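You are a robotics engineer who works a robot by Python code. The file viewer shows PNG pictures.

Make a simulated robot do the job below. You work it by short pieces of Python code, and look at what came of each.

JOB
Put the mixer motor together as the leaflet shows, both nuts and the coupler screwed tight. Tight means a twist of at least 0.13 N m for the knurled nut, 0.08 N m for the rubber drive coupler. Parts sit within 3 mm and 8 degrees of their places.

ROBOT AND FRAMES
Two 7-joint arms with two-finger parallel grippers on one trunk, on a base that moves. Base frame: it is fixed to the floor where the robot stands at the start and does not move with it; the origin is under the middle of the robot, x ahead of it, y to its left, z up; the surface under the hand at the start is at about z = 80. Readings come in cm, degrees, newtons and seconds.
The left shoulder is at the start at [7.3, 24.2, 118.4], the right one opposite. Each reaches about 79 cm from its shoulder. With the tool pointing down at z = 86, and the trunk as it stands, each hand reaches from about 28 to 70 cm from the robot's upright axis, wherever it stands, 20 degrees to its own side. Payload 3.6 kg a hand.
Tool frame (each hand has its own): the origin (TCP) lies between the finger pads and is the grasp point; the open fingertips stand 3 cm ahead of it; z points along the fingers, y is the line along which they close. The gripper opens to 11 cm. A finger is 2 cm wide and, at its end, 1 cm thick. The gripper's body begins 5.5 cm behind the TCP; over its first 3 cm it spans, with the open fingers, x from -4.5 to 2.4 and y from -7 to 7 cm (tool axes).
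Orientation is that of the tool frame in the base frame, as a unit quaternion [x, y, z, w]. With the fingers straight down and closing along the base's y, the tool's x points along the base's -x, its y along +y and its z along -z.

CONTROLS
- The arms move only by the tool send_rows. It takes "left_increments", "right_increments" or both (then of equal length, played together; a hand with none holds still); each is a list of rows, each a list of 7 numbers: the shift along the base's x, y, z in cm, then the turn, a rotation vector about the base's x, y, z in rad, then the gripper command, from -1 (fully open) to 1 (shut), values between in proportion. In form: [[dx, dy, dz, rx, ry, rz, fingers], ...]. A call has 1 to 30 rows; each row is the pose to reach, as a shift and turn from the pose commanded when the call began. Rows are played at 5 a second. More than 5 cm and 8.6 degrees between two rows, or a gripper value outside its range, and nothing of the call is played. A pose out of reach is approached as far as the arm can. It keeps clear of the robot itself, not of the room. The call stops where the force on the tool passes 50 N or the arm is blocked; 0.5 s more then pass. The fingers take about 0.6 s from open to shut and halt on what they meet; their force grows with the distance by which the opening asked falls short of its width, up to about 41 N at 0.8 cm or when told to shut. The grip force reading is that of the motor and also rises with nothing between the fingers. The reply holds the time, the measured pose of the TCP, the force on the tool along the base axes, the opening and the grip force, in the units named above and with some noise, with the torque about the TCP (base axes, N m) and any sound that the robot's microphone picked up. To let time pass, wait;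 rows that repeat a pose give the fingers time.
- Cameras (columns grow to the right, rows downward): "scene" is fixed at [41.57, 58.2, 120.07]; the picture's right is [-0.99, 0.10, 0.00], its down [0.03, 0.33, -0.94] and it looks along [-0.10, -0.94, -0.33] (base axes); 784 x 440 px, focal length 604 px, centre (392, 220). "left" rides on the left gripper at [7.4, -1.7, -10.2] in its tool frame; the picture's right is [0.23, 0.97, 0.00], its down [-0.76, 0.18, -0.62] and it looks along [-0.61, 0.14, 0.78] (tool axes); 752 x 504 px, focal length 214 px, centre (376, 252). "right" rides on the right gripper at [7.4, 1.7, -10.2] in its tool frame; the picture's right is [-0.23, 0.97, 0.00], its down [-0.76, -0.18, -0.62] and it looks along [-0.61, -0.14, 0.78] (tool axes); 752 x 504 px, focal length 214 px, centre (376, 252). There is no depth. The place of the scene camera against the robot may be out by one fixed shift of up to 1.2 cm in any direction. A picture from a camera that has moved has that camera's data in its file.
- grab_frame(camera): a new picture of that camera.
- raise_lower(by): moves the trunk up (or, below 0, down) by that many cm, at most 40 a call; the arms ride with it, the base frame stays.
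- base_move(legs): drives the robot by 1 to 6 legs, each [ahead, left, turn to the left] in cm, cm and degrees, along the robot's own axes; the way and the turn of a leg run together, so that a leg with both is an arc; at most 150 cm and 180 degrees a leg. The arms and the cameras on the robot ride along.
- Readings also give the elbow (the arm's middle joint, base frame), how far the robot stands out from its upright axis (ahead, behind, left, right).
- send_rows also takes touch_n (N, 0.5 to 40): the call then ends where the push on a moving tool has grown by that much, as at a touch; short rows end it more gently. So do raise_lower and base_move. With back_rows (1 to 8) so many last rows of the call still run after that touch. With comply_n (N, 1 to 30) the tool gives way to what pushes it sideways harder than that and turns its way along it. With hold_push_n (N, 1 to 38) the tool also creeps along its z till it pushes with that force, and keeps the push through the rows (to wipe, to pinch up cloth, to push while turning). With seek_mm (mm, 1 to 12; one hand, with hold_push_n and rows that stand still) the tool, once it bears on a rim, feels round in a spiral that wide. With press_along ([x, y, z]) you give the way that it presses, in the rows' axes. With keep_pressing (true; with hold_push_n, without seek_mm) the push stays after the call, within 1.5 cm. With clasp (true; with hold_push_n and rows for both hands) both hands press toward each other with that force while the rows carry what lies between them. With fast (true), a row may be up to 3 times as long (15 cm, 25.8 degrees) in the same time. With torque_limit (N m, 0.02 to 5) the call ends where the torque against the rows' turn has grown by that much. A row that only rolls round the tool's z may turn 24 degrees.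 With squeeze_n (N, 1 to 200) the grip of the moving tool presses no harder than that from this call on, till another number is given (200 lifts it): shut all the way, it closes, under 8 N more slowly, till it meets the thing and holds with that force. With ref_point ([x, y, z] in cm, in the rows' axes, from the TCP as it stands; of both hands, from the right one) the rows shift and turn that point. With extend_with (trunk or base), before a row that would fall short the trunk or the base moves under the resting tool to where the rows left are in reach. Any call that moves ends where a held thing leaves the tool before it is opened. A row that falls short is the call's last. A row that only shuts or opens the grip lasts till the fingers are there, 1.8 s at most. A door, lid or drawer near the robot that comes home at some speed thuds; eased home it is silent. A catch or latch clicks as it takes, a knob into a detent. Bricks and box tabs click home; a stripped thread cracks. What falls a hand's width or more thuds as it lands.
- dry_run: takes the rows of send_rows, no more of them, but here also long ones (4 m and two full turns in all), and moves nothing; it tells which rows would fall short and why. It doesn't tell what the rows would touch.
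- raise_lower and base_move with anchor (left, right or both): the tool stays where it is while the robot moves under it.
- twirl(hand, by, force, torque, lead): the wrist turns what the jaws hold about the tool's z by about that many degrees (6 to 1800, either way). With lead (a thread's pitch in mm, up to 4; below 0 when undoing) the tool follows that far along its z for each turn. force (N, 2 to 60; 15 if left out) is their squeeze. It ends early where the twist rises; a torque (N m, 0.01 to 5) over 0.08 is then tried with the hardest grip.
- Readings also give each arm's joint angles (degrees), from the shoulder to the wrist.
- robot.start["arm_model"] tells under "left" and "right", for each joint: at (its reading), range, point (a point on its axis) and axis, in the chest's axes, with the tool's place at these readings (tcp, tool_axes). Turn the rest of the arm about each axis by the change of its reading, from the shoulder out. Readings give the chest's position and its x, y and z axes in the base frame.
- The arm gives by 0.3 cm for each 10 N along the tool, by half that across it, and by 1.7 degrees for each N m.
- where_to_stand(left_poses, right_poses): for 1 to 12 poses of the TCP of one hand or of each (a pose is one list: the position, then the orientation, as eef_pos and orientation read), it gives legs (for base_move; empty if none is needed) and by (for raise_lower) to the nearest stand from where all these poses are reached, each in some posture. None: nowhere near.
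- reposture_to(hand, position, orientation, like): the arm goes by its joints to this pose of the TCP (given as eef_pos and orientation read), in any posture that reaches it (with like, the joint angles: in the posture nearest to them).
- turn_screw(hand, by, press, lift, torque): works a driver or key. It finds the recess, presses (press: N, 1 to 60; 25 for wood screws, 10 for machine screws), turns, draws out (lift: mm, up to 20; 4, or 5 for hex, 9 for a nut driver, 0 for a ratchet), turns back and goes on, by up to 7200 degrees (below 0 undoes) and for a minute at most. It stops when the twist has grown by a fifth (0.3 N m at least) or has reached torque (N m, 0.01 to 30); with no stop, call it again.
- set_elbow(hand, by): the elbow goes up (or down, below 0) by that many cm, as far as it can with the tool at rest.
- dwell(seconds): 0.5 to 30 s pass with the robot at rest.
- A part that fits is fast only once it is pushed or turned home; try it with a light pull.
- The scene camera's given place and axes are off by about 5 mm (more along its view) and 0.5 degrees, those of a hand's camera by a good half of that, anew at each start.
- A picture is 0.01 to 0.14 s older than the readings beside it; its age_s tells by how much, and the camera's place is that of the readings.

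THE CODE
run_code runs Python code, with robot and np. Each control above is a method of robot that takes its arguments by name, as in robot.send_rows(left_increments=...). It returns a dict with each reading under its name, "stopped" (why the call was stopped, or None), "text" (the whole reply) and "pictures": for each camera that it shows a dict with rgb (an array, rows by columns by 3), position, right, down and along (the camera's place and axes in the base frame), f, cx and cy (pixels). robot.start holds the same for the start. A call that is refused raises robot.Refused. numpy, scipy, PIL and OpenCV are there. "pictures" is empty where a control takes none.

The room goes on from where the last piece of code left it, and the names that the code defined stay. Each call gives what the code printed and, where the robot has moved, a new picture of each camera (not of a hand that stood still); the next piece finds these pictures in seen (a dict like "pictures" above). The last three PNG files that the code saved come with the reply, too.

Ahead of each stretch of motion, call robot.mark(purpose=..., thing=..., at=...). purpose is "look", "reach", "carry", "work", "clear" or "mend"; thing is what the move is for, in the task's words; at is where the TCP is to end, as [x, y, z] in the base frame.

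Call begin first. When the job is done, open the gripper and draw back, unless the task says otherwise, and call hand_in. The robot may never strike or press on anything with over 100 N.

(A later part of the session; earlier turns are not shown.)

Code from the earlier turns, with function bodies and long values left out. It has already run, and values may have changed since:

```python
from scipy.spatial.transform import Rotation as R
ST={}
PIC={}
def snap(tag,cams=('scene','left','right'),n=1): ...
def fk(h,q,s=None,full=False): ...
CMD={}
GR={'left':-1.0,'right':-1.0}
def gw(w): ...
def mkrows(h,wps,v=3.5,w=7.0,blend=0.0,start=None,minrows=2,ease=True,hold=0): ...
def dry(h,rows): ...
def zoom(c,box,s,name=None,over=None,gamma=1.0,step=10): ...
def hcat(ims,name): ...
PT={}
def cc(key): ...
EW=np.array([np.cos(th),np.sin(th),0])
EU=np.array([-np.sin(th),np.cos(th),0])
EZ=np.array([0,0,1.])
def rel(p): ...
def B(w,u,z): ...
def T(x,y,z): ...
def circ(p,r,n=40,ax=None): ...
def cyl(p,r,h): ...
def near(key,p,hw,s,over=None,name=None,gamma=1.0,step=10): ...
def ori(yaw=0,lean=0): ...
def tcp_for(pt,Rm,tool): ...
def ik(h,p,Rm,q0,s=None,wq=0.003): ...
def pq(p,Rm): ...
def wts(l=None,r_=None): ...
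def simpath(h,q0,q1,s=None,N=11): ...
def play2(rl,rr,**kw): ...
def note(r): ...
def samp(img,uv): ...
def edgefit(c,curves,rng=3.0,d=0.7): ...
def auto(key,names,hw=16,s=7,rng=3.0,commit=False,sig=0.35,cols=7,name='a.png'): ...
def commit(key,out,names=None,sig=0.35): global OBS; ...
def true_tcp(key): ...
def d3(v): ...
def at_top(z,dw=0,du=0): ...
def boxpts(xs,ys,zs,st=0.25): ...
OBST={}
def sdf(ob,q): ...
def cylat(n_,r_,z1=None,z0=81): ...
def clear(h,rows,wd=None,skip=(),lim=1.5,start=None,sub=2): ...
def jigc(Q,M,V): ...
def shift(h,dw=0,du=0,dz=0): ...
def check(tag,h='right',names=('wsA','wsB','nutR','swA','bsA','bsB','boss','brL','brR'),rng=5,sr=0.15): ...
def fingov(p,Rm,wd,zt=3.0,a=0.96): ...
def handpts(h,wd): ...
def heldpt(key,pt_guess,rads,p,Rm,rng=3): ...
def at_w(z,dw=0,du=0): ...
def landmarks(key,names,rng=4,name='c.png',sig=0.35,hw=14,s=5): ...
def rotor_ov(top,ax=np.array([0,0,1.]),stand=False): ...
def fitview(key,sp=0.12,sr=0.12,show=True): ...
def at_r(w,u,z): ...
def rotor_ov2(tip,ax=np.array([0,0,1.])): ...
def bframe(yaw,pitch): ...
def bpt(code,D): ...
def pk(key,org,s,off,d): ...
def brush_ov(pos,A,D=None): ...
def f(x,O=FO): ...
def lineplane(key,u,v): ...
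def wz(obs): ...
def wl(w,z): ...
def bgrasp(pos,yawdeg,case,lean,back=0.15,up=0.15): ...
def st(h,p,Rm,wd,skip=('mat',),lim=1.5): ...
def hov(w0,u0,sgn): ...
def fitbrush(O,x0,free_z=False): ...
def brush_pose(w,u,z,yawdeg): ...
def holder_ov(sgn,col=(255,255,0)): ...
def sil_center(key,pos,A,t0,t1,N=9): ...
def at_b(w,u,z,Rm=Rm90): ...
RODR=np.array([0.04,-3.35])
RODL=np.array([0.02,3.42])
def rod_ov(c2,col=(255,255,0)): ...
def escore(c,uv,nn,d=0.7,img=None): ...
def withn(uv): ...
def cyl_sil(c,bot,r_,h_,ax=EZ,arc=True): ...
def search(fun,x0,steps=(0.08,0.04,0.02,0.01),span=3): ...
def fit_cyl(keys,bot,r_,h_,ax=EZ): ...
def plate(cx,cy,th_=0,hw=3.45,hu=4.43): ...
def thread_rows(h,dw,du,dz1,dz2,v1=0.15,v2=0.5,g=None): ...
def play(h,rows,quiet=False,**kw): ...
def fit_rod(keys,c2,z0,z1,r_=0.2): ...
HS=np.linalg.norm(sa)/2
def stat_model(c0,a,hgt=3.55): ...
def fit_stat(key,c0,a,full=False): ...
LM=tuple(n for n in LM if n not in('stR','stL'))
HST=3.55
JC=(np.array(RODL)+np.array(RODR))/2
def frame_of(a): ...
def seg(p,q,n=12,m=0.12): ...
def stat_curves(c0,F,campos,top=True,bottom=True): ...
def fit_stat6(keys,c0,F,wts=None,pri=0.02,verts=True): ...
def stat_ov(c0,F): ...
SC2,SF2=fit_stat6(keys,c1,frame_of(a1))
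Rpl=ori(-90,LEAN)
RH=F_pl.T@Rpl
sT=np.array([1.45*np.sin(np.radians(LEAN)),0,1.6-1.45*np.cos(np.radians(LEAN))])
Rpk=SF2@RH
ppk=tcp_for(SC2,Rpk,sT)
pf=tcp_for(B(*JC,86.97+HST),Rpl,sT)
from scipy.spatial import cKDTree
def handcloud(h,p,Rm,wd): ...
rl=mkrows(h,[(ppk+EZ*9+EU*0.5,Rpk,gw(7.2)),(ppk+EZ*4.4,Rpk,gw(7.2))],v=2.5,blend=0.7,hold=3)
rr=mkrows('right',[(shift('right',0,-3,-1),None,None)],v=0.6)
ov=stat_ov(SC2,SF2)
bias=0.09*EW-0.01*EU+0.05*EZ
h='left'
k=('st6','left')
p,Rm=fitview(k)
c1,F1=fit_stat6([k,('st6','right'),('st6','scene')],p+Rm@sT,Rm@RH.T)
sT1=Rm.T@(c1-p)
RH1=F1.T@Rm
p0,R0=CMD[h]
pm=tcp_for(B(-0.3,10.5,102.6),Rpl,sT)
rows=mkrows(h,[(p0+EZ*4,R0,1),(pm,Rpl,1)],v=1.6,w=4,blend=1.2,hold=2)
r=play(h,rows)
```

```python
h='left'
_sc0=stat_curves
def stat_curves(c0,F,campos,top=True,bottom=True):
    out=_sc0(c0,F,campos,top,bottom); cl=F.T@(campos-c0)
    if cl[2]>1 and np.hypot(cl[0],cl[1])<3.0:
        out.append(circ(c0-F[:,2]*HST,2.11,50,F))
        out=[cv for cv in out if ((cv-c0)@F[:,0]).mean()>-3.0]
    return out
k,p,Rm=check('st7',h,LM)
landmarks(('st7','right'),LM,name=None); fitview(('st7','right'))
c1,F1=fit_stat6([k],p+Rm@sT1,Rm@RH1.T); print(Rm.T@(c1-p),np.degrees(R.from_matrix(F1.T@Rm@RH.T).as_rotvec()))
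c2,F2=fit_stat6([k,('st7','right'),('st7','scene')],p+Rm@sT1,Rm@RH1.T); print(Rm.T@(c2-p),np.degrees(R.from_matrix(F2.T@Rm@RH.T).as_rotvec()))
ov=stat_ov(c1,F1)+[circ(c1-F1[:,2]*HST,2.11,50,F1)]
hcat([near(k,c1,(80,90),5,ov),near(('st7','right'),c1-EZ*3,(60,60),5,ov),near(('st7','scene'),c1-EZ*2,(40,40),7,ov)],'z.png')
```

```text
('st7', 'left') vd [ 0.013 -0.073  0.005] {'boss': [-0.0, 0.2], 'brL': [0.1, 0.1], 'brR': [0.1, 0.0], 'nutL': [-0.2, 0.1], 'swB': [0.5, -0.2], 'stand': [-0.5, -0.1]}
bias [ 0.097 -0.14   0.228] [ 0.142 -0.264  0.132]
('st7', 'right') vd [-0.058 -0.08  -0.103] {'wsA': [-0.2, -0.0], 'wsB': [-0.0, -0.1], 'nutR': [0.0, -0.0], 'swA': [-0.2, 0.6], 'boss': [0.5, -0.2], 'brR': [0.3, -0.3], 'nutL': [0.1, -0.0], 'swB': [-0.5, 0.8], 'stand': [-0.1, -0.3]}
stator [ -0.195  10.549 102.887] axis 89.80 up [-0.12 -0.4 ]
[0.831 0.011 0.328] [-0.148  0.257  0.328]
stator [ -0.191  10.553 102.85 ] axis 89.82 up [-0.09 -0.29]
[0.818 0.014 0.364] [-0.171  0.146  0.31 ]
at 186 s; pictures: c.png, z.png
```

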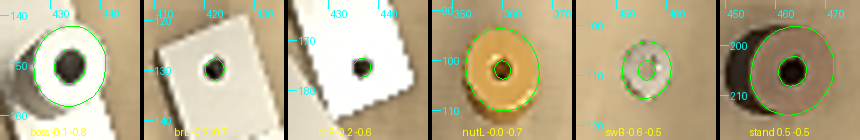

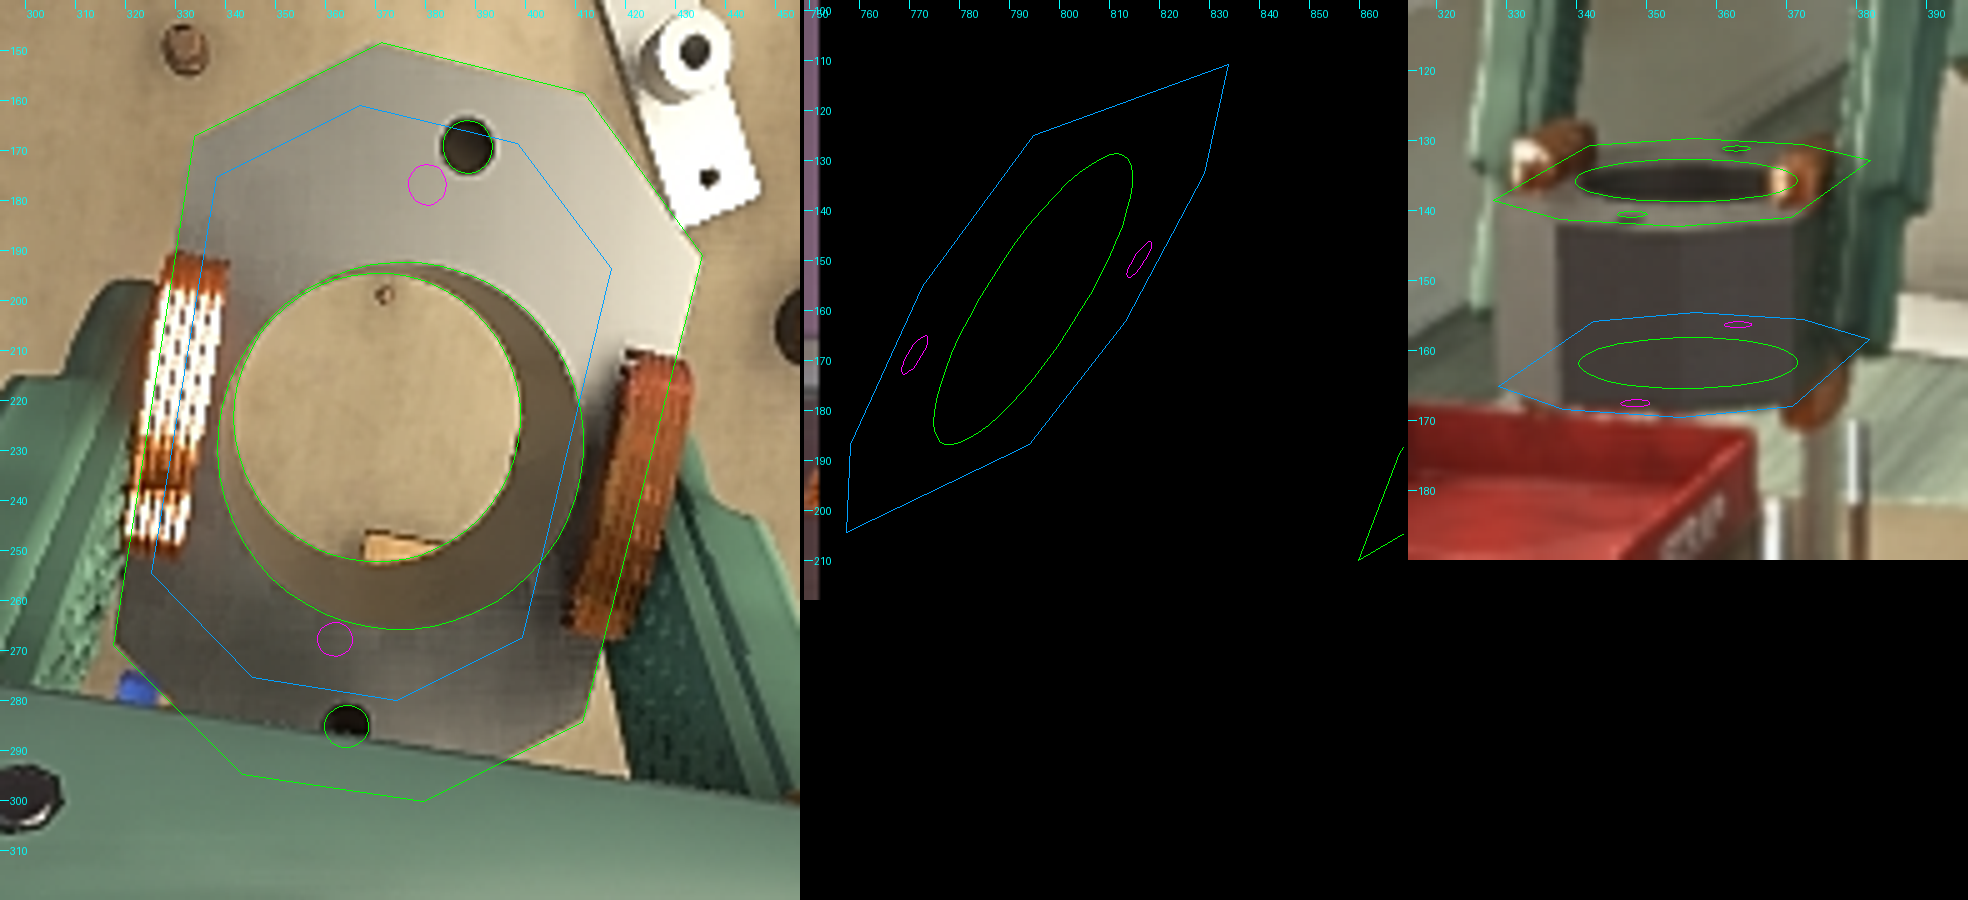

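```python
h='left'
sT=(Rm.T@(c1-p)+Rm.T@(c2-p))/2; RH=F2.T@Rm
dR=R.from_rotvec(np.radians(0.2*EZ-0.3*EW+0.1*EU)).as_matrix()
p0,R0=CMD[h]; Rn=dR@R0
cnow=(c1+c2)/2
def cmd_for(ct): return p0+R0@sT+(ct-cnow)-Rn@sT
rows=mkrows(h,[(cmd_for(B(*JC,102.6)),Rn,1),(cmd_for(B(*JC,98.7)),Rn,1)],v=1.5,blend=0.7,hold=3)
print(len(rows),clear(h,rows,wd=5.8,lim=3)); print(dry(h,rows))
print(np.round([rel(cnow+rw[:3]-EZ*HST) for rw in rows],2))
r=play(h,rows)
def stat_check(tag):
    k,p,Rm=check(tag,h,LM)
    landmarks((tag,'right'),LM,name=None); fitview((tag,'right'))
    c1,F1=p+Rm@sT,Rm@RH.T; print('by hand',rel(c1).round(3),'axis %.2f'%np.degrees(np.arctan2(F1[:,0]@EU,F1[:,0]@EW)),np.degrees(d3(F1[:,2])[:2]).round(2))
    c2,F2=fit_stat6([k,(tag,'right'),(tag,'scene')],c1,F1)
    for s in(1,-1): print('hole',rel(c2+s*HS*F2[:,0]-HST*F2[:,2]).round(3))
    ov=stat_ov(c2,F2)+rod_ov(RODL)+rod_ov(RODR)+[(circ(B(*JC,97.25),0.4),(255,0,0))]
    hcat([near(k,c2,(70,80),4,ov),near((tag,'right'),c2-EZ*4,(70,55),5,ov),near((tag,'scene'),c2-EZ*4,(35,45),7,ov)],'z.png')
    return c2,F2
c2,F2=stat_check('st8')
```

```text
15 [(2.32, ('shaft', 'tip'), 15.0), (2.42, ('shaft', 'fing'), 15.0)]
every row is in reach
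[[-0.18 10.12 99.31]
 [-0.16  8.98 99.28]
 [-0.13  7.55 99.24]
 [-0.1   6.13 99.21]
 [-0.07  4.7  99.17]
 [-0.04  3.27 99.14]
 [-0.01  1.85 99.1 ]
 [ 0.02  0.55 98.93]
 [ 0.03  0.04 98.01]
 [ 0.03  0.03 96.58]
 [ 0.03  0.03 95.51]
 [ 0.03  0.03 95.15]
 [ 0.03  0.03 95.15]
 [ 0.03  0.03 95.15]
 [ 0.03  0.03 95.15]]
t=189.4 left pos [34.81, -32.27, 98.59] F [-0.4, 0.4, -4.9] T [-0.05, 0.03, -0.01] w 5.79 gf 41.2 | stopped: None | left joints allow a turn about the tool's z of: [240.0, -170.0]
('st8', 'left') vd [ 0.101  0.004 -0.045] {'swA': [0.2, 0.1], 'boss': [0.0, -0.2], 'brL': [0.1, 0.0], 'brR': [0.1, 0.0], 'stand': [-0.6, 0.0]}
bias [ 0.093 -0.13   0.166] [ 0.02  -0.316  0.043]
('st8', 'right') vd [-0.053 -0.08  -0.079] {'wsA': [-0.2, -0.1], 'wsB': [-0.1, 0.2], 'nutR': [0.0, 0.0], 'swA': [0.4, -0.1], 'brR': [0.2, -0.1], 'nutL': [-0.1, 0.2], 'stand': [-0.2, -0.2]}
by hand [ 0.028  0.046 98.636] axis 89.93 [-0.05  0.13]
stator [ 0.032  0.048 98.673] axis 90.08 up [-0.    0.19]
hole [ 0.027  3.423 95.112]
hole [ 0.037 -3.35  95.134]
at 189 s; pictures: scene, left, c.png, z.png
```

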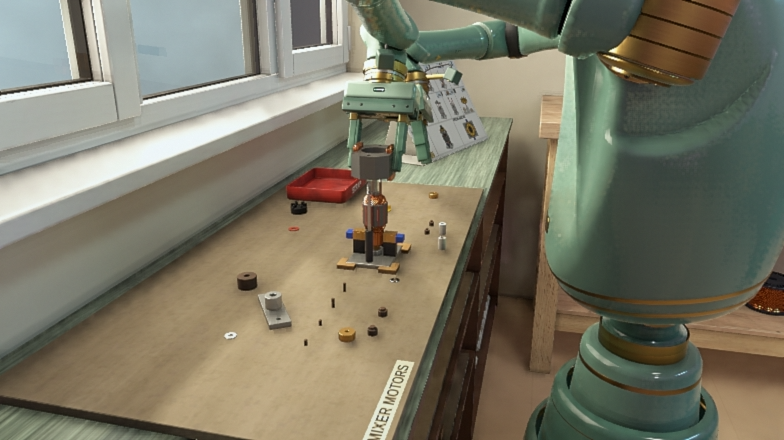

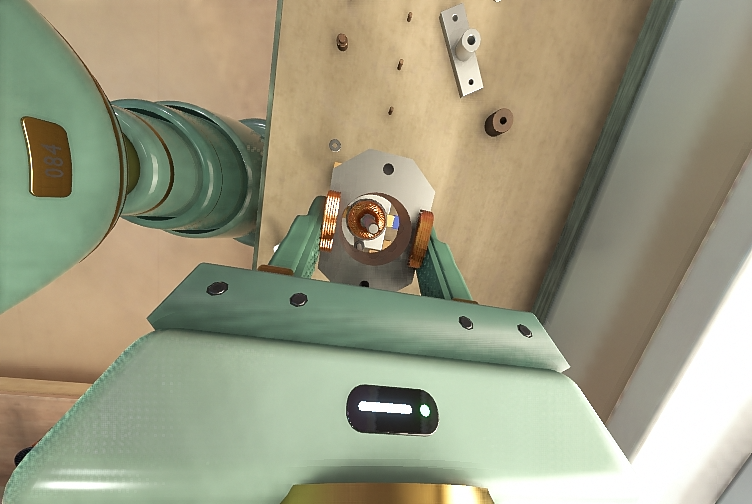

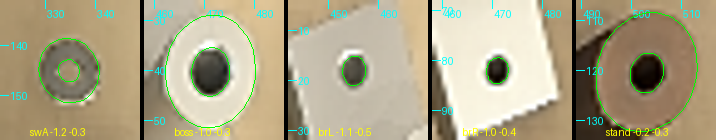

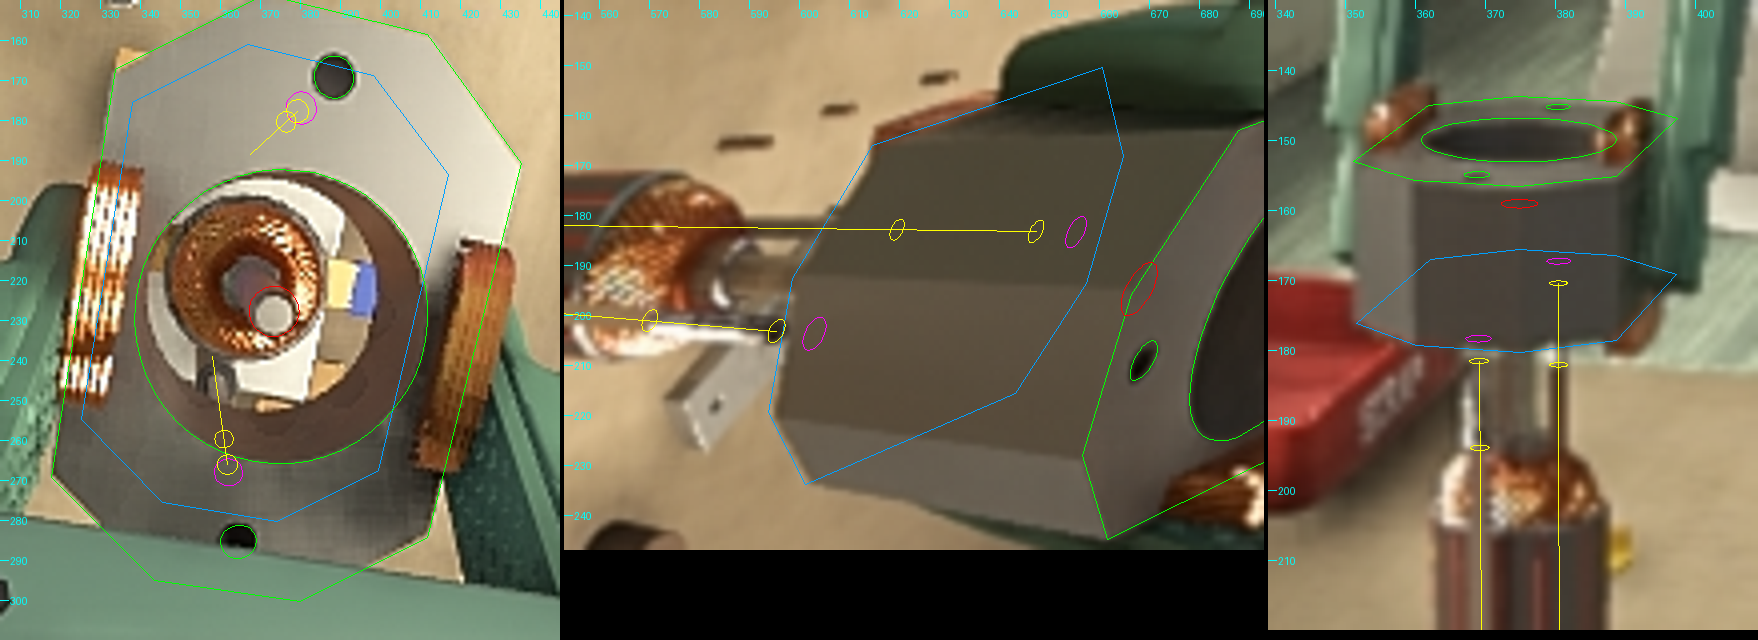

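```python
h='left'
z_start=rel(CMD[h][0])[2]
rows=thread_rows(h,0.01,0.01,-0.9,-2.0)
r=play(h,rows,touch_n=3)
print(rel(CMD[h][0]), rel(CMD[h][0])[2]-z_start)
```

```text
t=192.0 left pos [34.84, -32.25, 96.58] F [-0.3, 0.0, -5.6] T [-0.05, 0.05, 0.04] w 5.79 gf 41.0 | stopped: None | left joints allow a turn about the tool's z of: [240.0, -170.0]
[-0.064 -0.707 96.424] -2.0
at 192 s; pictures: scene, left
```

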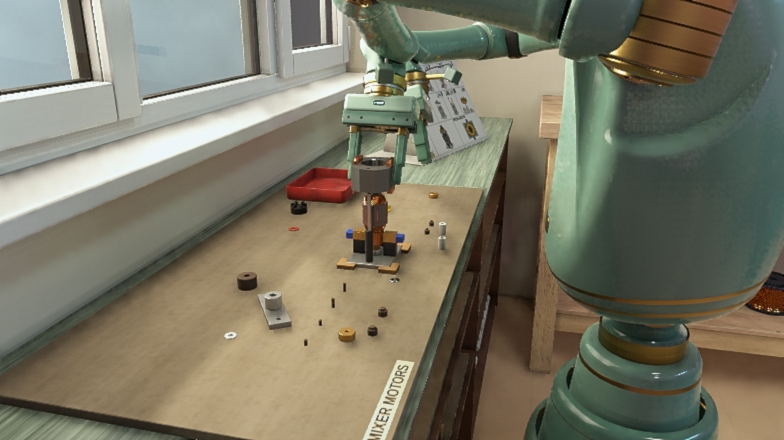

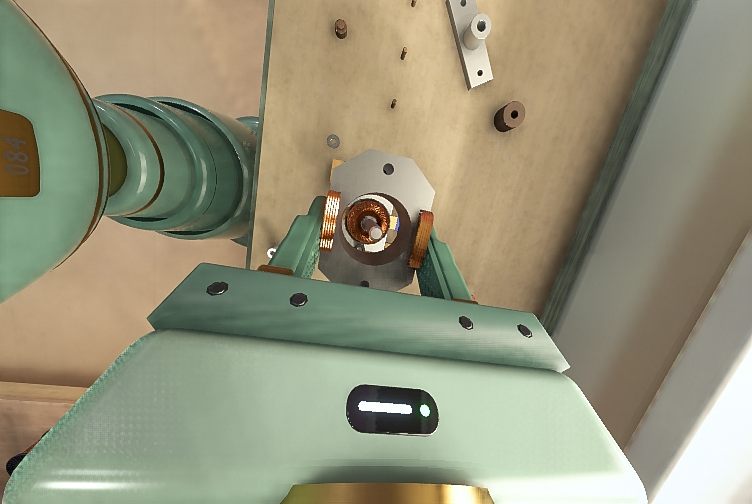

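```python
h='left'
# bottom now at about 93.12; seat at about 86.97
zs=list(np.linspace(0,-5.6,13)[1:])+list(np.arange(-5.8,-6.6,-0.15))
rows=[[0,0,z,0,0,0,1] for z in zs]
z_start=rel(CMD[h][0])[2]
r=play(h,rows,touch_n=4)
print(rel(CMD[h][0]), rel(CMD[h][0])[2]-z_start)
k,p,Rm=check('st9',h,LM); c1=p+Rm@sT; print(rel(c1))
ov=stat_ov(c1,Rm@RH.T)+rod_ov(RODL)+rod_ov(RODR)
hcat([near(k,c1,(80,90),4,ov),near(('st9','right'),c1-EZ*1,(80,55),4,ov),near(('st9','scene'),c1-EZ*1,(40,60),6,ov)],'z.png')
```

```text
t=195.9 left pos [34.87, -32.13, 90.42] F [-0.5, 0.2, -4.8] T [-0.04, 0.02, 0.02] w 5.79 gf 41.2 | stopped: stopped in row 17 (left hand): the force on the tool changed by as much as was asked; the commanded pose now lies on the row's line, as far along as the tool got | left joints allow a turn about the tool's z of: [240.0, -160.0] / stopped in row 17 (left hand): the force on the tool changed by as much as was asked; the commanded pose now lies on the row's line, as far along as the tool got
[-0.043 -0.749 90.484] -5.9404255041330885
('st9', 'left') vd [ 0.036 -0.003 -0.085] {'swA': [0.0, -0.0], 'brR': [0.5, 0.0], 'stand': [-0.5, 0.0]}
bias [ 0.019 -0.004 -0.088] [ 0.007  0.06  -0.103]
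[-0.013  0.14  90.443]
at 196 s; pictures: scene, left, c.png, z.png
```

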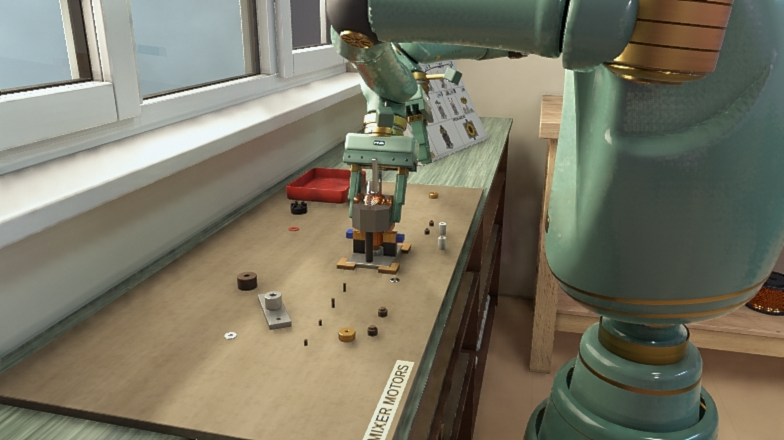

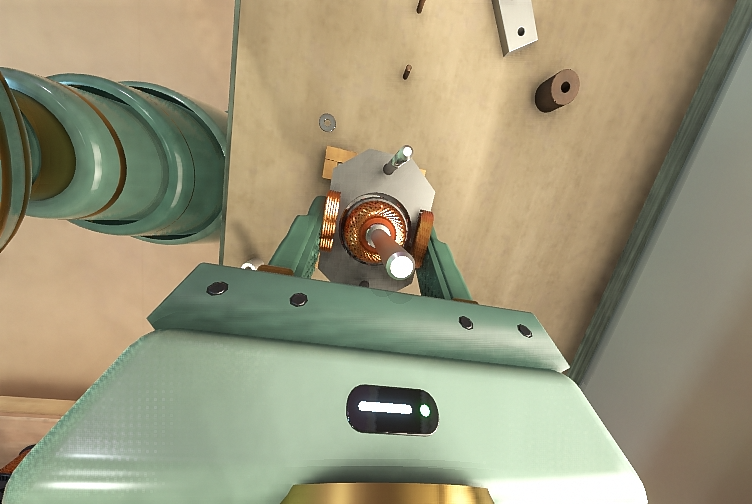

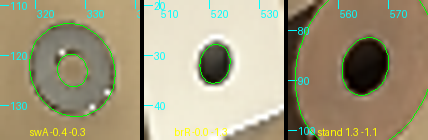

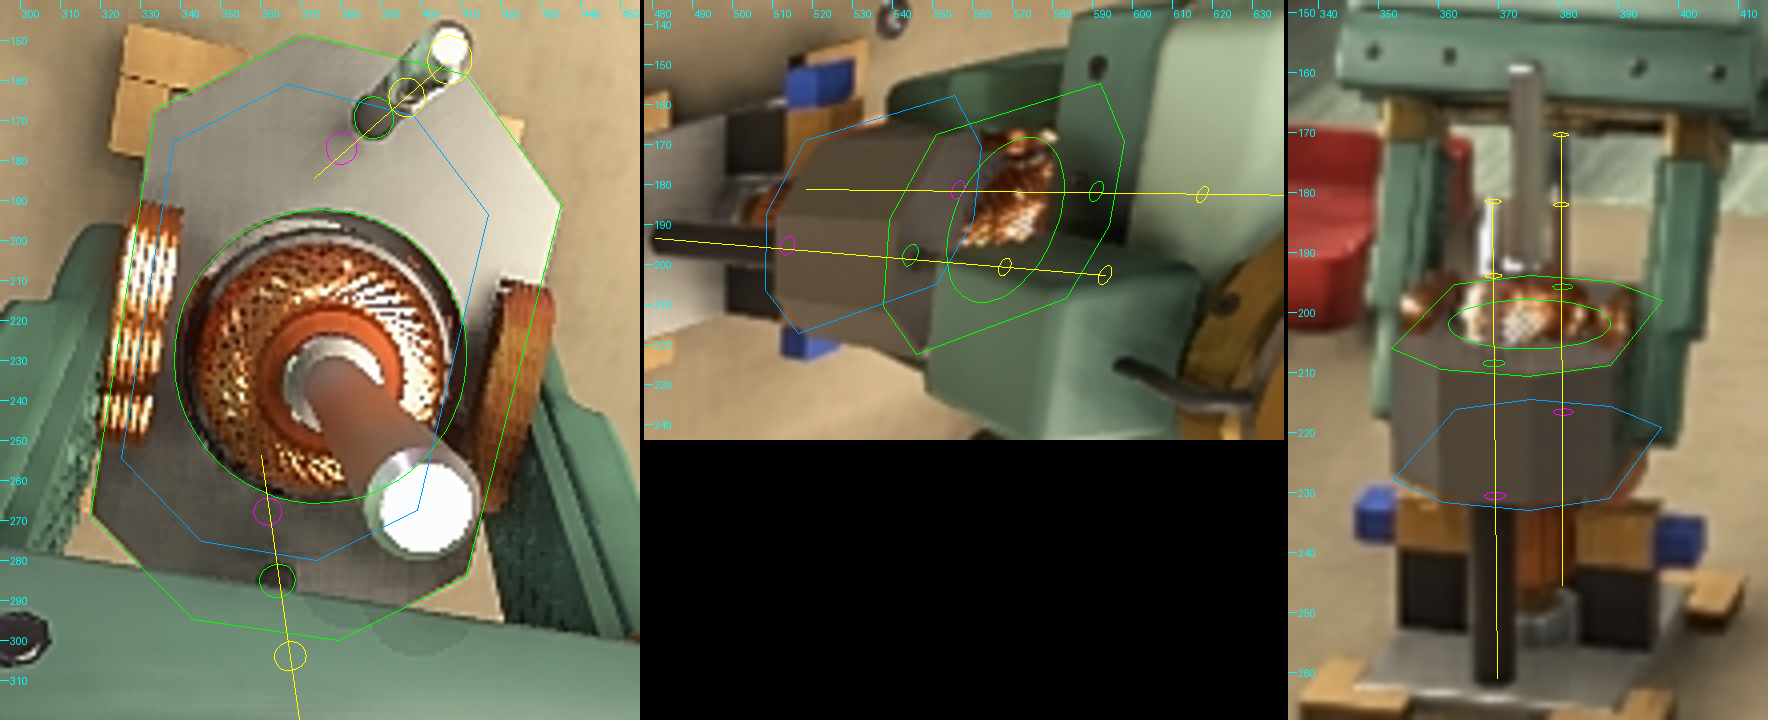

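```python
h='left'
OBST['statorP']=('box',(-2.88,-4.15,86.9),(2.93,4.25,90.52)); OBST['coilN']=('box',(-2.88,-1.7,90.4),(-2.15,1.8,91.45)); OBST['coilF']=('box',(2.2,-1.7,90.4),(2.93,1.8,91.45))
ba=PT['brL']-PT['brR']; ba[2]=0; print(np.linalg.norm(ba)); ba/=np.linalg.norm(ba); byaw=np.degrees(np.arctan2(ba@EU,ba@EW))-180; print(byaw)
RBr=ori(byaw,0)
p0,R0=CMD[h]; g1=gw(7.0); gs=GR[h]; GR[h]=g1
pkL=B(8.1,21.2,97)
rl=mkrows(h,[(p0+EZ*6.5,R0,g1),(p0+EZ*10.5+EU*5,ori(-88,18),g1),(B(4,14,100.5),ori(-72,8),gw(5.5)),(pkL,RBr,gw(4))],v=2.8,blend=0.8)
print(len(rl),clear(h,rl,lim=2)); print(dry(h,rl)); GR[h]=gs
RW=ori(45,0); pw=PT['rwA']*[1,1,0]+EZ*(81.0+3.2)
rr=mkrows('right',[(B(10,-17,94),ori(30,4),gw(3.2)),(pw+EZ*5,RW,gw(3.2)),(pw+EZ*1.5,RW,gw(3.2))],v=2.8,blend=0.8,hold=3)
print(len(rr),clear('right',rr,lim=3)); print(dry('right',rr))
rr=np.vstack([[[0,0,0,0,0,0,GR['right']]]*3,rr])
def gap(rl,rr):
    N=max(len(rl),len(rr)); out=[]
    for i in range(N):
        a=rl[min(i,len(rl)-1)];b=rr[min(i,len(rr)-1)]; cl=[]
        for hh,rw in(('left',a),('right',b)):
            p_,R_=CMD[hh]; p_=p_+rw[:3]; R_=R.from_rotvec(rw[3:6]).as_matrix()@R_
            wr=p_-R_[:,2]*19; sph=np.random.default_rng(0).normal(size=(150,3)); sph=wr+5*sph/np.linalg.norm(sph,axis=1)[:,None]
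            cl.append(np.vstack([handcloud(hh,p_,R_,round((1-rw[6])*5.5))[::3],sph]))
        out.append(round(float(cKDTree(cl[0]).query(cl[1])[0].min()),1))
    return out
print(gap(rl,rr))
def los(h,p,Rm,tgt):
    q,e=ik(h,p,Rm,ST[h+'_joint angles']); pts=fk(h,q,full=True)[2]; ch=[pts[1],pts[3],pts[5],p]
    S=np.vstack([np.linspace(ch[i],ch[i+1],20) for i in range(3)]); o=cc(('st9','scene'))['position']; d=tgt-o; d/=np.linalg.norm(d)
    return np.linalg.norm(np.cross(S-o,d),axis=1).min()
print(los(h,pkL,RBr,B(0,0,97.3)))
```

```text
6.780690777492887
-55.58362362010074
14 [(0.52, ('coilF', 'fing'), 0.0), (0.52, ('coilF', 'tip'), 0.0), (0.52, ('statorP', 'fing'), 0.0), (0.52, ('statorP', 'tip'), 0.0), (0.55, ('rodR', 'body'), 0.0), (0.62, ('shaft', 'body'), 0.0), (0.65, ('coilN', 'tip'), 1.5), (0.66, ('coilN', 'fing'), 1.5), (1.38, ('core', 'fing'), 0.0), (1.38, ('core', 'tip'), 0.0), (1.44, ('holdN', 'tip'), 0.0), (1.47, ('holdF', 'tip'), 0.0), (1.69, ('rodR', 'conn'), 0.0), (1.84, ('capF', 'tip'), 0.0), (1.85, ('capN', 'tip'), 0.0)]
every row is in reach
16 [(1.5, ('mat', 'tip'), 13.0)]
every row is in reach
[5.7, 6.5, 7.9, 10.1, 12.4, 13.6, 14.8, 16.0, 17.2, 18.1, 18.8, 19.5, 19.8, 19.9, 20.3, 20.5, 20.5, 20.5, 20.5]
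13.339678352472312
at 196 s; pictures: scene
```

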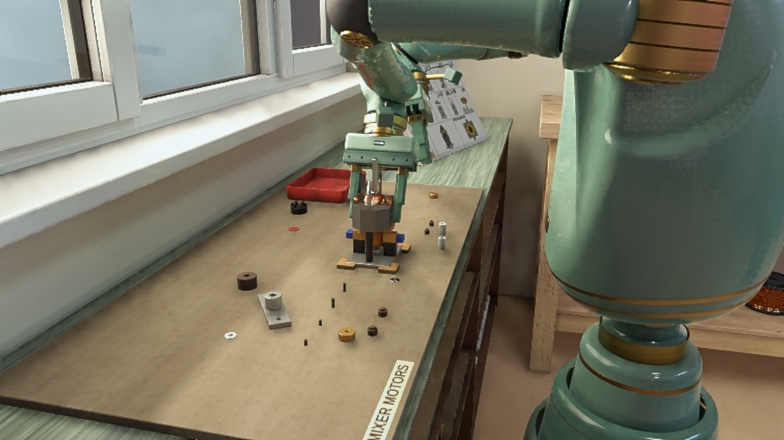

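```python
robot.mark(purpose='clear',thing='stator',at=pkL.tolist())
r=play('left',[[0,0,0,0,0,0,g1]]*2)
robot.mark(purpose='reach',thing='red washer',at=pw.tolist())
r=play2(rl,rr)
h='right'
k,p,Rm=check('rw0',h,LM)
c2,F2=fit_stat6([('rw0','scene')],B(*JC,90.5),frame_of(EU),pri=0.3)
ov=stat_ov(B(*JC,90.5),frame_of(EU))+rod_ov(RODL)+rod_ov(RODR)
hcat([near(k,PT['rwA'],45,6,[circ(PT['rwA'],1.0),circ(PT['rwA'],0.45)]),near(('rw0','scene'),B(0,0,90),(40,60),6,ov)],'z.png')
print(Rm.T@(PT['rwA']-p))
```

```text
t=197.0 left pos [34.92, -32.12, 90.39] F [0.1, 0.5, 0.4] T [0.03, -0.01, 0.0] w 6.98 gf 0.1 | stopped: None | left joints allow a turn about the tool's z of: [240.0, -160.0]
t=200.8 left pos [50.01, -14.16, 97.01] F [0.2, -0.2, -0.3] T [0.0, 0.01, -0.01] w 4.09 gf 0.0 | stopped: None | left joints allow a turn about the tool's z of: [230.0, -160.0] / right joints allow a turn about the tool's z of: [140.0, -200.0]
t=200.8 right pos [48.84, -46.19, 85.39] F [-0.7, 0.0, 0.0] T [0.03, 0.01, 0.03] w 3.20 gf 0.0 | stopped: None | left joints allow a turn about the tool's z of: [230.0, -160.0] / right joints allow a turn about the tool's z of: [140.0, -200.0]
('rw0', 'right') vd [-0.025 -0.018 -0.113] {'boss': [0.2, 0.2], 'brL': [-0.1, 0.2], 'brR': [-0.3, -0.1], 'stand': [0.1, -0.7]}
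bias [ 0.004 -0.234 -0.293] [ 0.014  0.014 -0.038]
stator [-0.198 -0.004 90.494] axis 86.26 up [-0.08  0.76]
[-0.162  0.167  4.244]
at 201 s; pictures: scene, right, left, c.png, z.png
```

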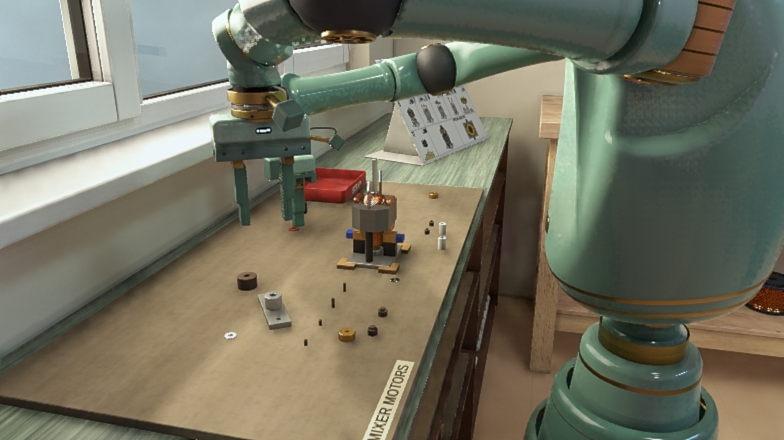

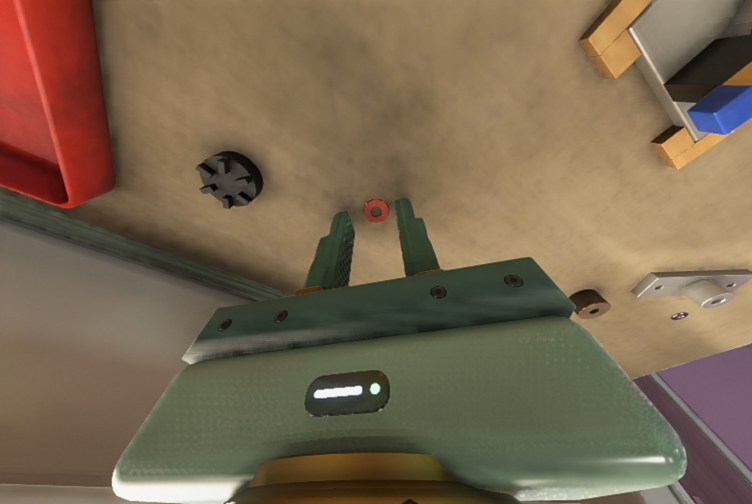

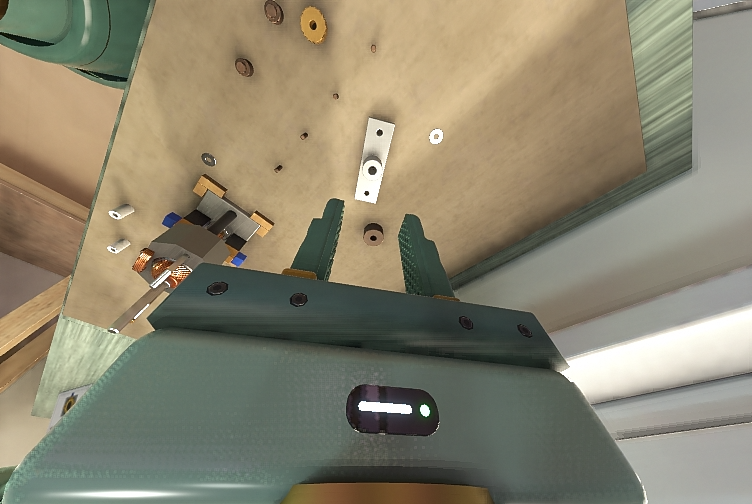

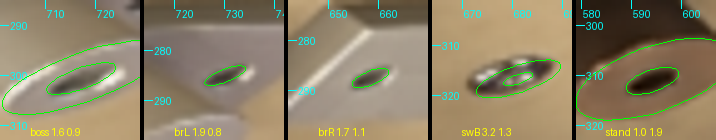

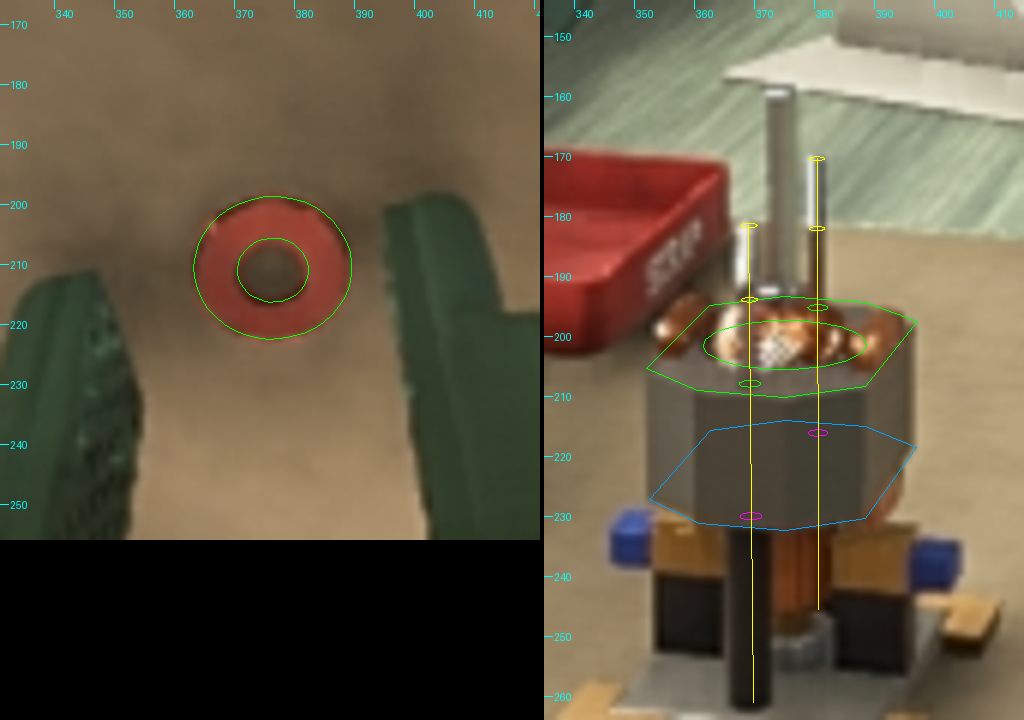

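```python
h='right'
d=Rm@np.array([-0.16,0.17,0]); d[2]=0
zs=[-0.4,-0.75,-0.95,-1.08,-1.2,-1.32,-1.44,-1.56,-1.68]
rows=[[*(d*min(1,(i+1)/2)+EZ*z),0,0,0,gw(2.8)] for i,z in enumerate(zs)]
r=play(h,rows,touch_n=2)
print(rel(CMD[h][0]))
r=play(h,[[0,0,0,0,0,0,1]]*3,squeeze_n=7)
LM=tuple(n for n in LM if n!='rwA')
k,p,Rm=check('rw1',h,LM)
q,tq=heldpt(k,PT['rwA'],(1.0,0.45),p,Rm); print(rel(q),tq)
hcat([near(k,q,45,6,[circ(q,1.0),circ(q,0.45)]),near(('rw1','scene'),q,30,8)],'z.png')
```

```text
t=202.9 right pos [48.84, -46.06, 84.22] F [0.6, 1.1, 1.3] T [0.06, 0.01, 0.0] w 2.78 gf 0.1 | stopped: stopped in row 8 (right hand): the force on the tool changed by as much as was asked; the commanded pose now lies on the row's line, as far along as the tool got | right joints allow a turn about the tool's z of: [140.0, -200.0] / stopped in row 8 (right hand): the force on the tool changed by as much as was asked; the commanded pose now lies on the row's line, as far along as the tool got
[17.761 -9.091 84.289]
t=204.5 right pos [48.81, -46.08, 84.22] F [0.7, 0.2, 1.8] T [-0.01, -0.06, 0.02] w 1.90 gf 8.3 | stopped: None | right joints allow a turn about the tool's z of: [140.0, -200.0]
('rw1', 'right') vd [-0.028 -0.06  -0.003] {'boss': [0.6, 0.4], 'brR': [-0.1, 0.2], 'swB': [-0.7, -0.2], 'stand': [-0.1, -0.6]}
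bias [-0.057 -0.12  -0.024] [-0.116  0.207 -0.151]
[17.821 -9.164 81.163] [-0.133 -0.052  3.101]
at 205 s; pictures: scene, right, c.png, z.png
```

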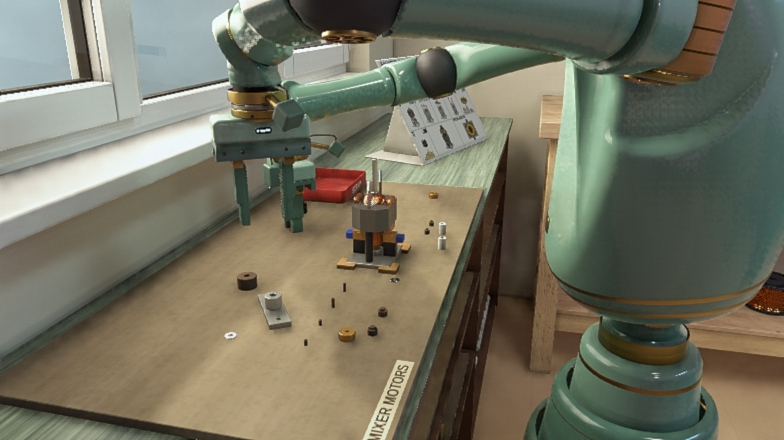

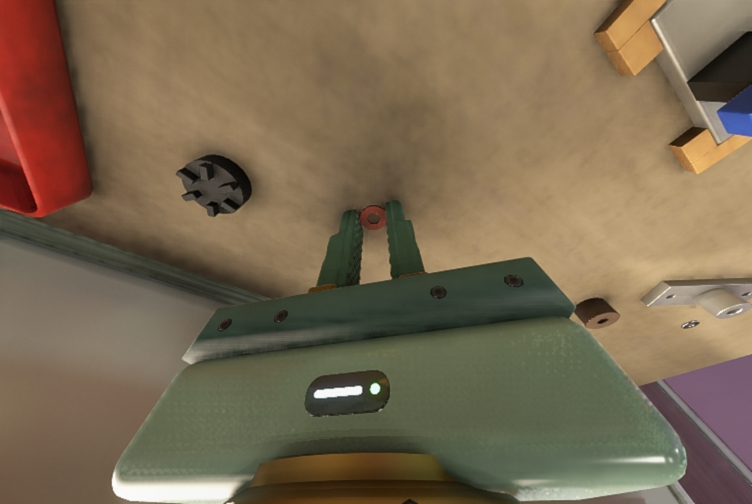

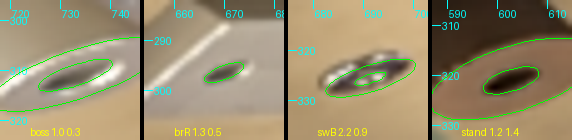

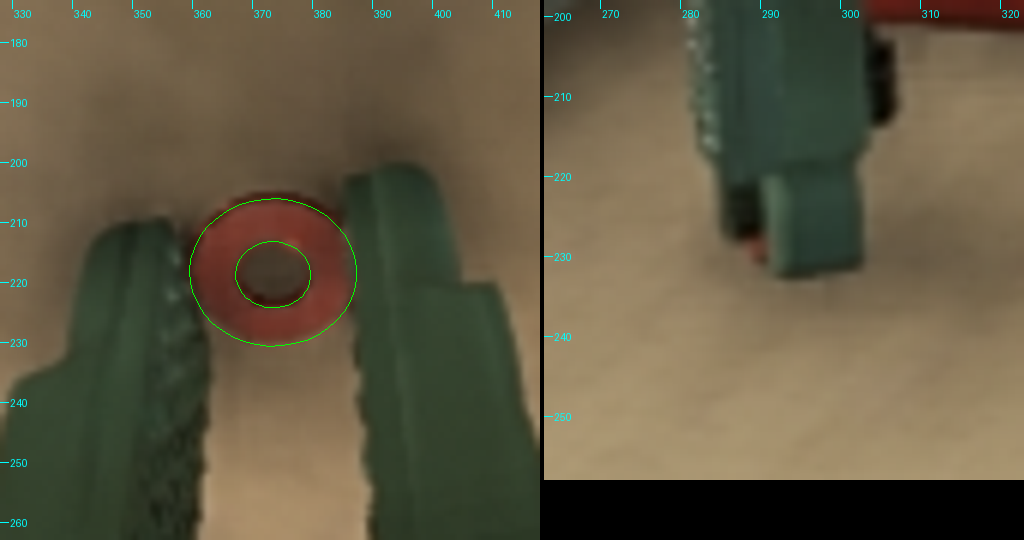

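```python
h='right'
wT=np.array([-0.12,-0.02,3.07])
SH=np.array([0.02,0.03]); ZS=97.25
tgt=tcp_for(B(*SH,ZS+0.45+0.16),RW,wT)-(0.0*EW-0.12*EU-0.05*EZ)
p0,R0=CMD[h]; w_,u_,z_=rel(tgt)
rows=mkrows(h,[(p0+EZ*2.5,RW,1),(B(w_+5,u_-2.6,z_+0.8),RW,1),(tgt+EZ*0.7,RW,1),(tgt,RW,1)],v=2.3,blend=0.7,hold=3)
print(len(rows),clear(h,rows,wd=1.9)); print(dry(h,rows))
robot.mark(purpose='carry',thing='red washer onto the rotor shaft',at=tcp_for(B(*SH,92.17),RW,wT).tolist())
r=play(h,rows)
k,p,Rm=check('rw2',h,LM)
landmarks(('rw2','left'),LM,name=None); fitview(('rw2','left'))
q,tq=heldpt(k,p+Rm@wT,(1.0,0.45),p,Rm); print(rel(q),tq)
keys=[k,('rw2','scene'),('rw2','left')]
sh=fit_rod(keys[:2],SH,93.0,96.3,0.4); print('shaft',sh)
ov=[circ(q,1.0),circ(q,0.45)]+[(c_,(255,0,0)) for c_ in cyl(B(*sh,ZS),0.4,4)]+rod_ov(RODL)+rod_ov(RODR)
hcat([near(k,q-EZ*3,(50,55),6,ov),near(keys[1],q-EZ*1,(25,35),9,ov),near(keys[2],q,40,6,ov)],'z.png')
```

```text
18 [(0.09, ('mat', 'tip'), 0.0), (0.66, ('shaft', 'tip'), 18.0)]
every row is in reach
t=208.2 right pos [35.11, -31.6, 100.9] F [0.0, -0.1, 0.7] T [0.01, 0.02, 0.03] w 1.91 gf 8.6 | stopped: None | right joints allow a turn about the tool's z of: [140.0, -280.0]
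('rw2', 'right') vd [ 0.002 -0.089 -0.042] {'wsB': [-0.1, -0.1], 'swA': [0.2, 0.2], 'nutL': [-0.2, -0.2]}
bias [ 0.047 -0.038 -0.109] [-0.093 -0.086 -0.084]
('rw2', 'left') vd [ 0.002 -0.046  0.145] {'wsA': [0.2, 0.1], 'wsB': [0.1, 0.1], 'swA': [-0.3, -0.2], 'boss': [-0.0, 0.1], 'brL': [-0.0, 0.1], 'nutL': [0.2, -0.5], 'swB': [-0.3, 0.3]}
[ 0.01   0.053 97.801] [-0.038 -0.015  3.07 ]
shaft [0.02 0.  ]
at 208 s; pictures: scene, right, c.png, z.png
```

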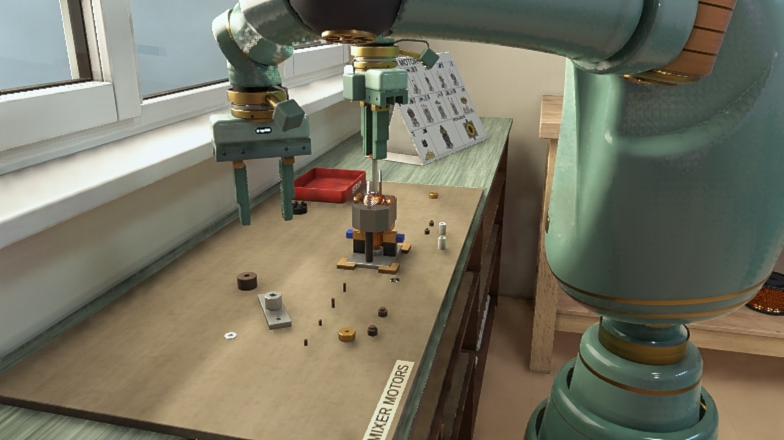

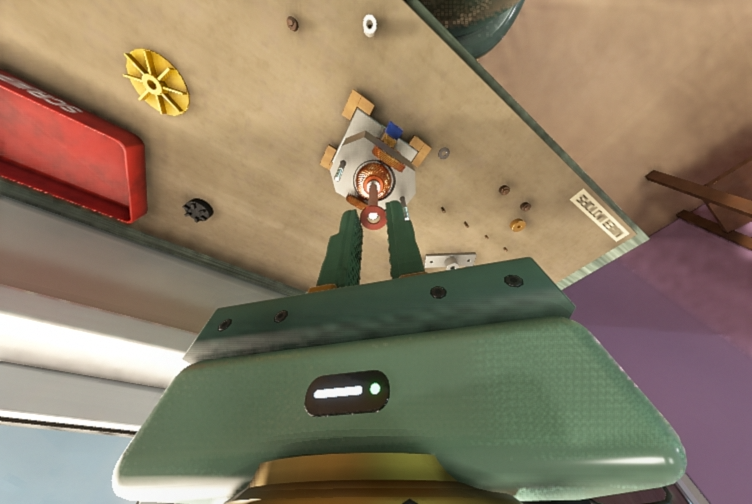

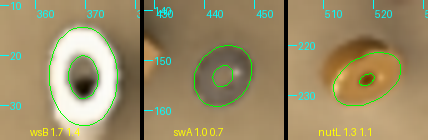

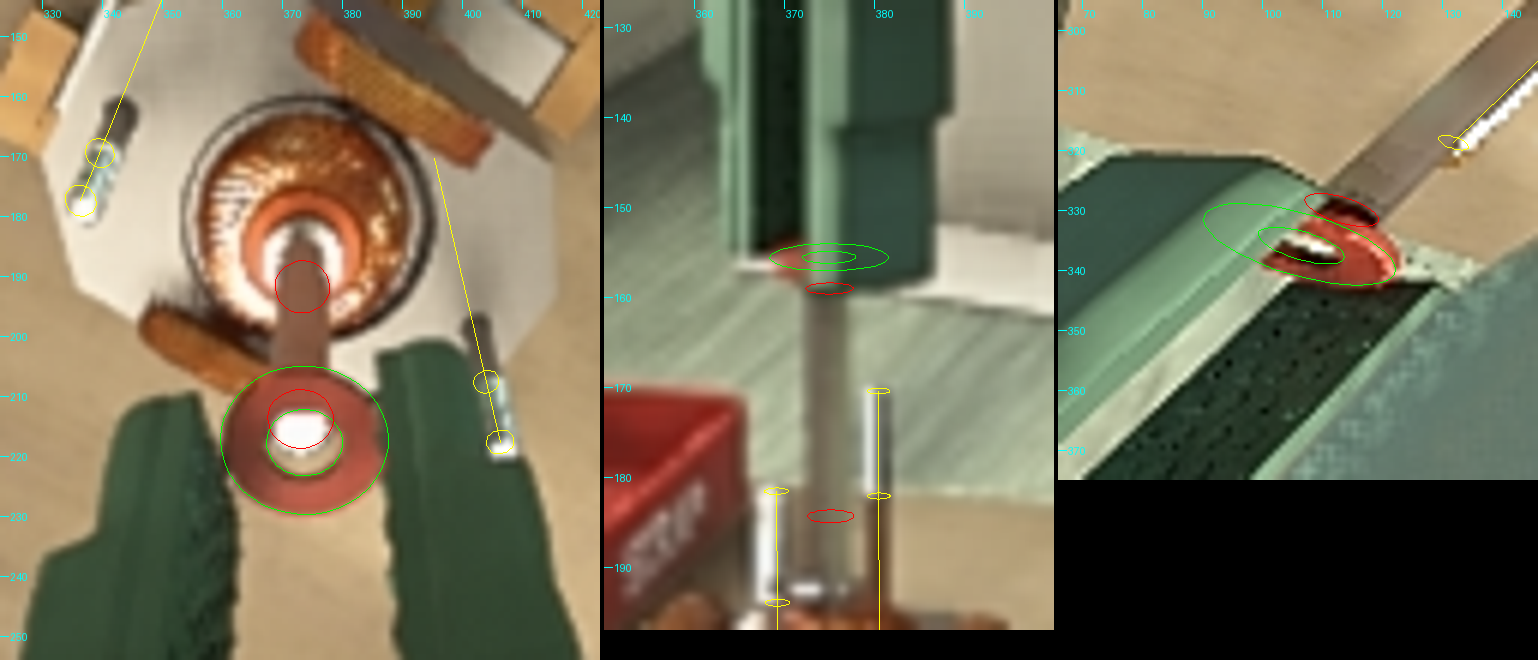

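```python
h='right'
z_start=rel(CMD[h][0])[2]
rows=thread_rows(h,0.04,0.02,-0.9,-5.0,v2=0.5)
rows=np.vstack([rows]+[[*(0.04*EW+0.02*EU+z*EZ),0,0,0,1] for z in np.arange(-5.2,-6.0,-0.15)])
print(len(rows),clear(h,rows,wd=1.9))
r=play(h,rows,touch_n=2)
print(rel(CMD[h][0]), rel(CMD[h][0])[2]-z_start)
k,p,Rm=check('rw3',h,LM)
q,tq=heldpt(k,p+Rm@wT,(1.0,),p,Rm); print(rel(q),tq)
ov=[circ(q,1.0),circ(q,0.45)]+rod_ov(RODL)+rod_ov(RODR)
hcat([near(k,q,(60,60),6,ov),near(('rw3','scene'),q+EZ*1,(25,35),9,ov)],'z.png')
```

```text
23 [(-0.22, ('dome', 'tip'), 23.0), (0.38, ('coilF', 'tip'), 23.0), (0.38, ('coilN', 'tip'), 23.0), (0.4, ('shaft', 'fing'), 13.0), (0.4, ('shaft', 'tip'), 5.5), (0.83, ('core', 'tip'), 23.0), (1.01, ('rodR', 'fing'), 23.0), (1.06, ('rodL', 'fing'), 21.0), (1.13, ('rodL', 'tip'), 13.0), (1.18, ('rodR', 'tip'), 23.0), (1.31, ('statorP', 'tip'), 23.0)]
t=213.0 right pos [35.08, -31.46, 95.32] F [0.4, -0.1, 1.2] T [0.0, -0.01, -0.03] w 1.91 gf 8.8 | stopped: stopped in row 22 (right hand): the force on the tool changed by as much as was asked; the commanded pose now lies on the row's line, as far along as the tool got | right joints allow a turn about the tool's z of: [150.0, -280.0] / stopped in row 22 (right hand): the force on the tool changed by as much as was asked; the commanded pose now lies on the row's line, as far along as the tool got
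[ 0.008  0.251 95.478] -5.50210887182142
('rw3', 'right') vd [-0.038 -0.123 -0.055] {'swA': [-0.1, -0.1]}
bias [-0.043 -0.139 -0.065] [-0.094  0.027  0.007]
[ 0.113  0.094 92.343] [-0.091 -0.109  3.07 ]
at 213 s; pictures: scene, right, c.png, z.png
```

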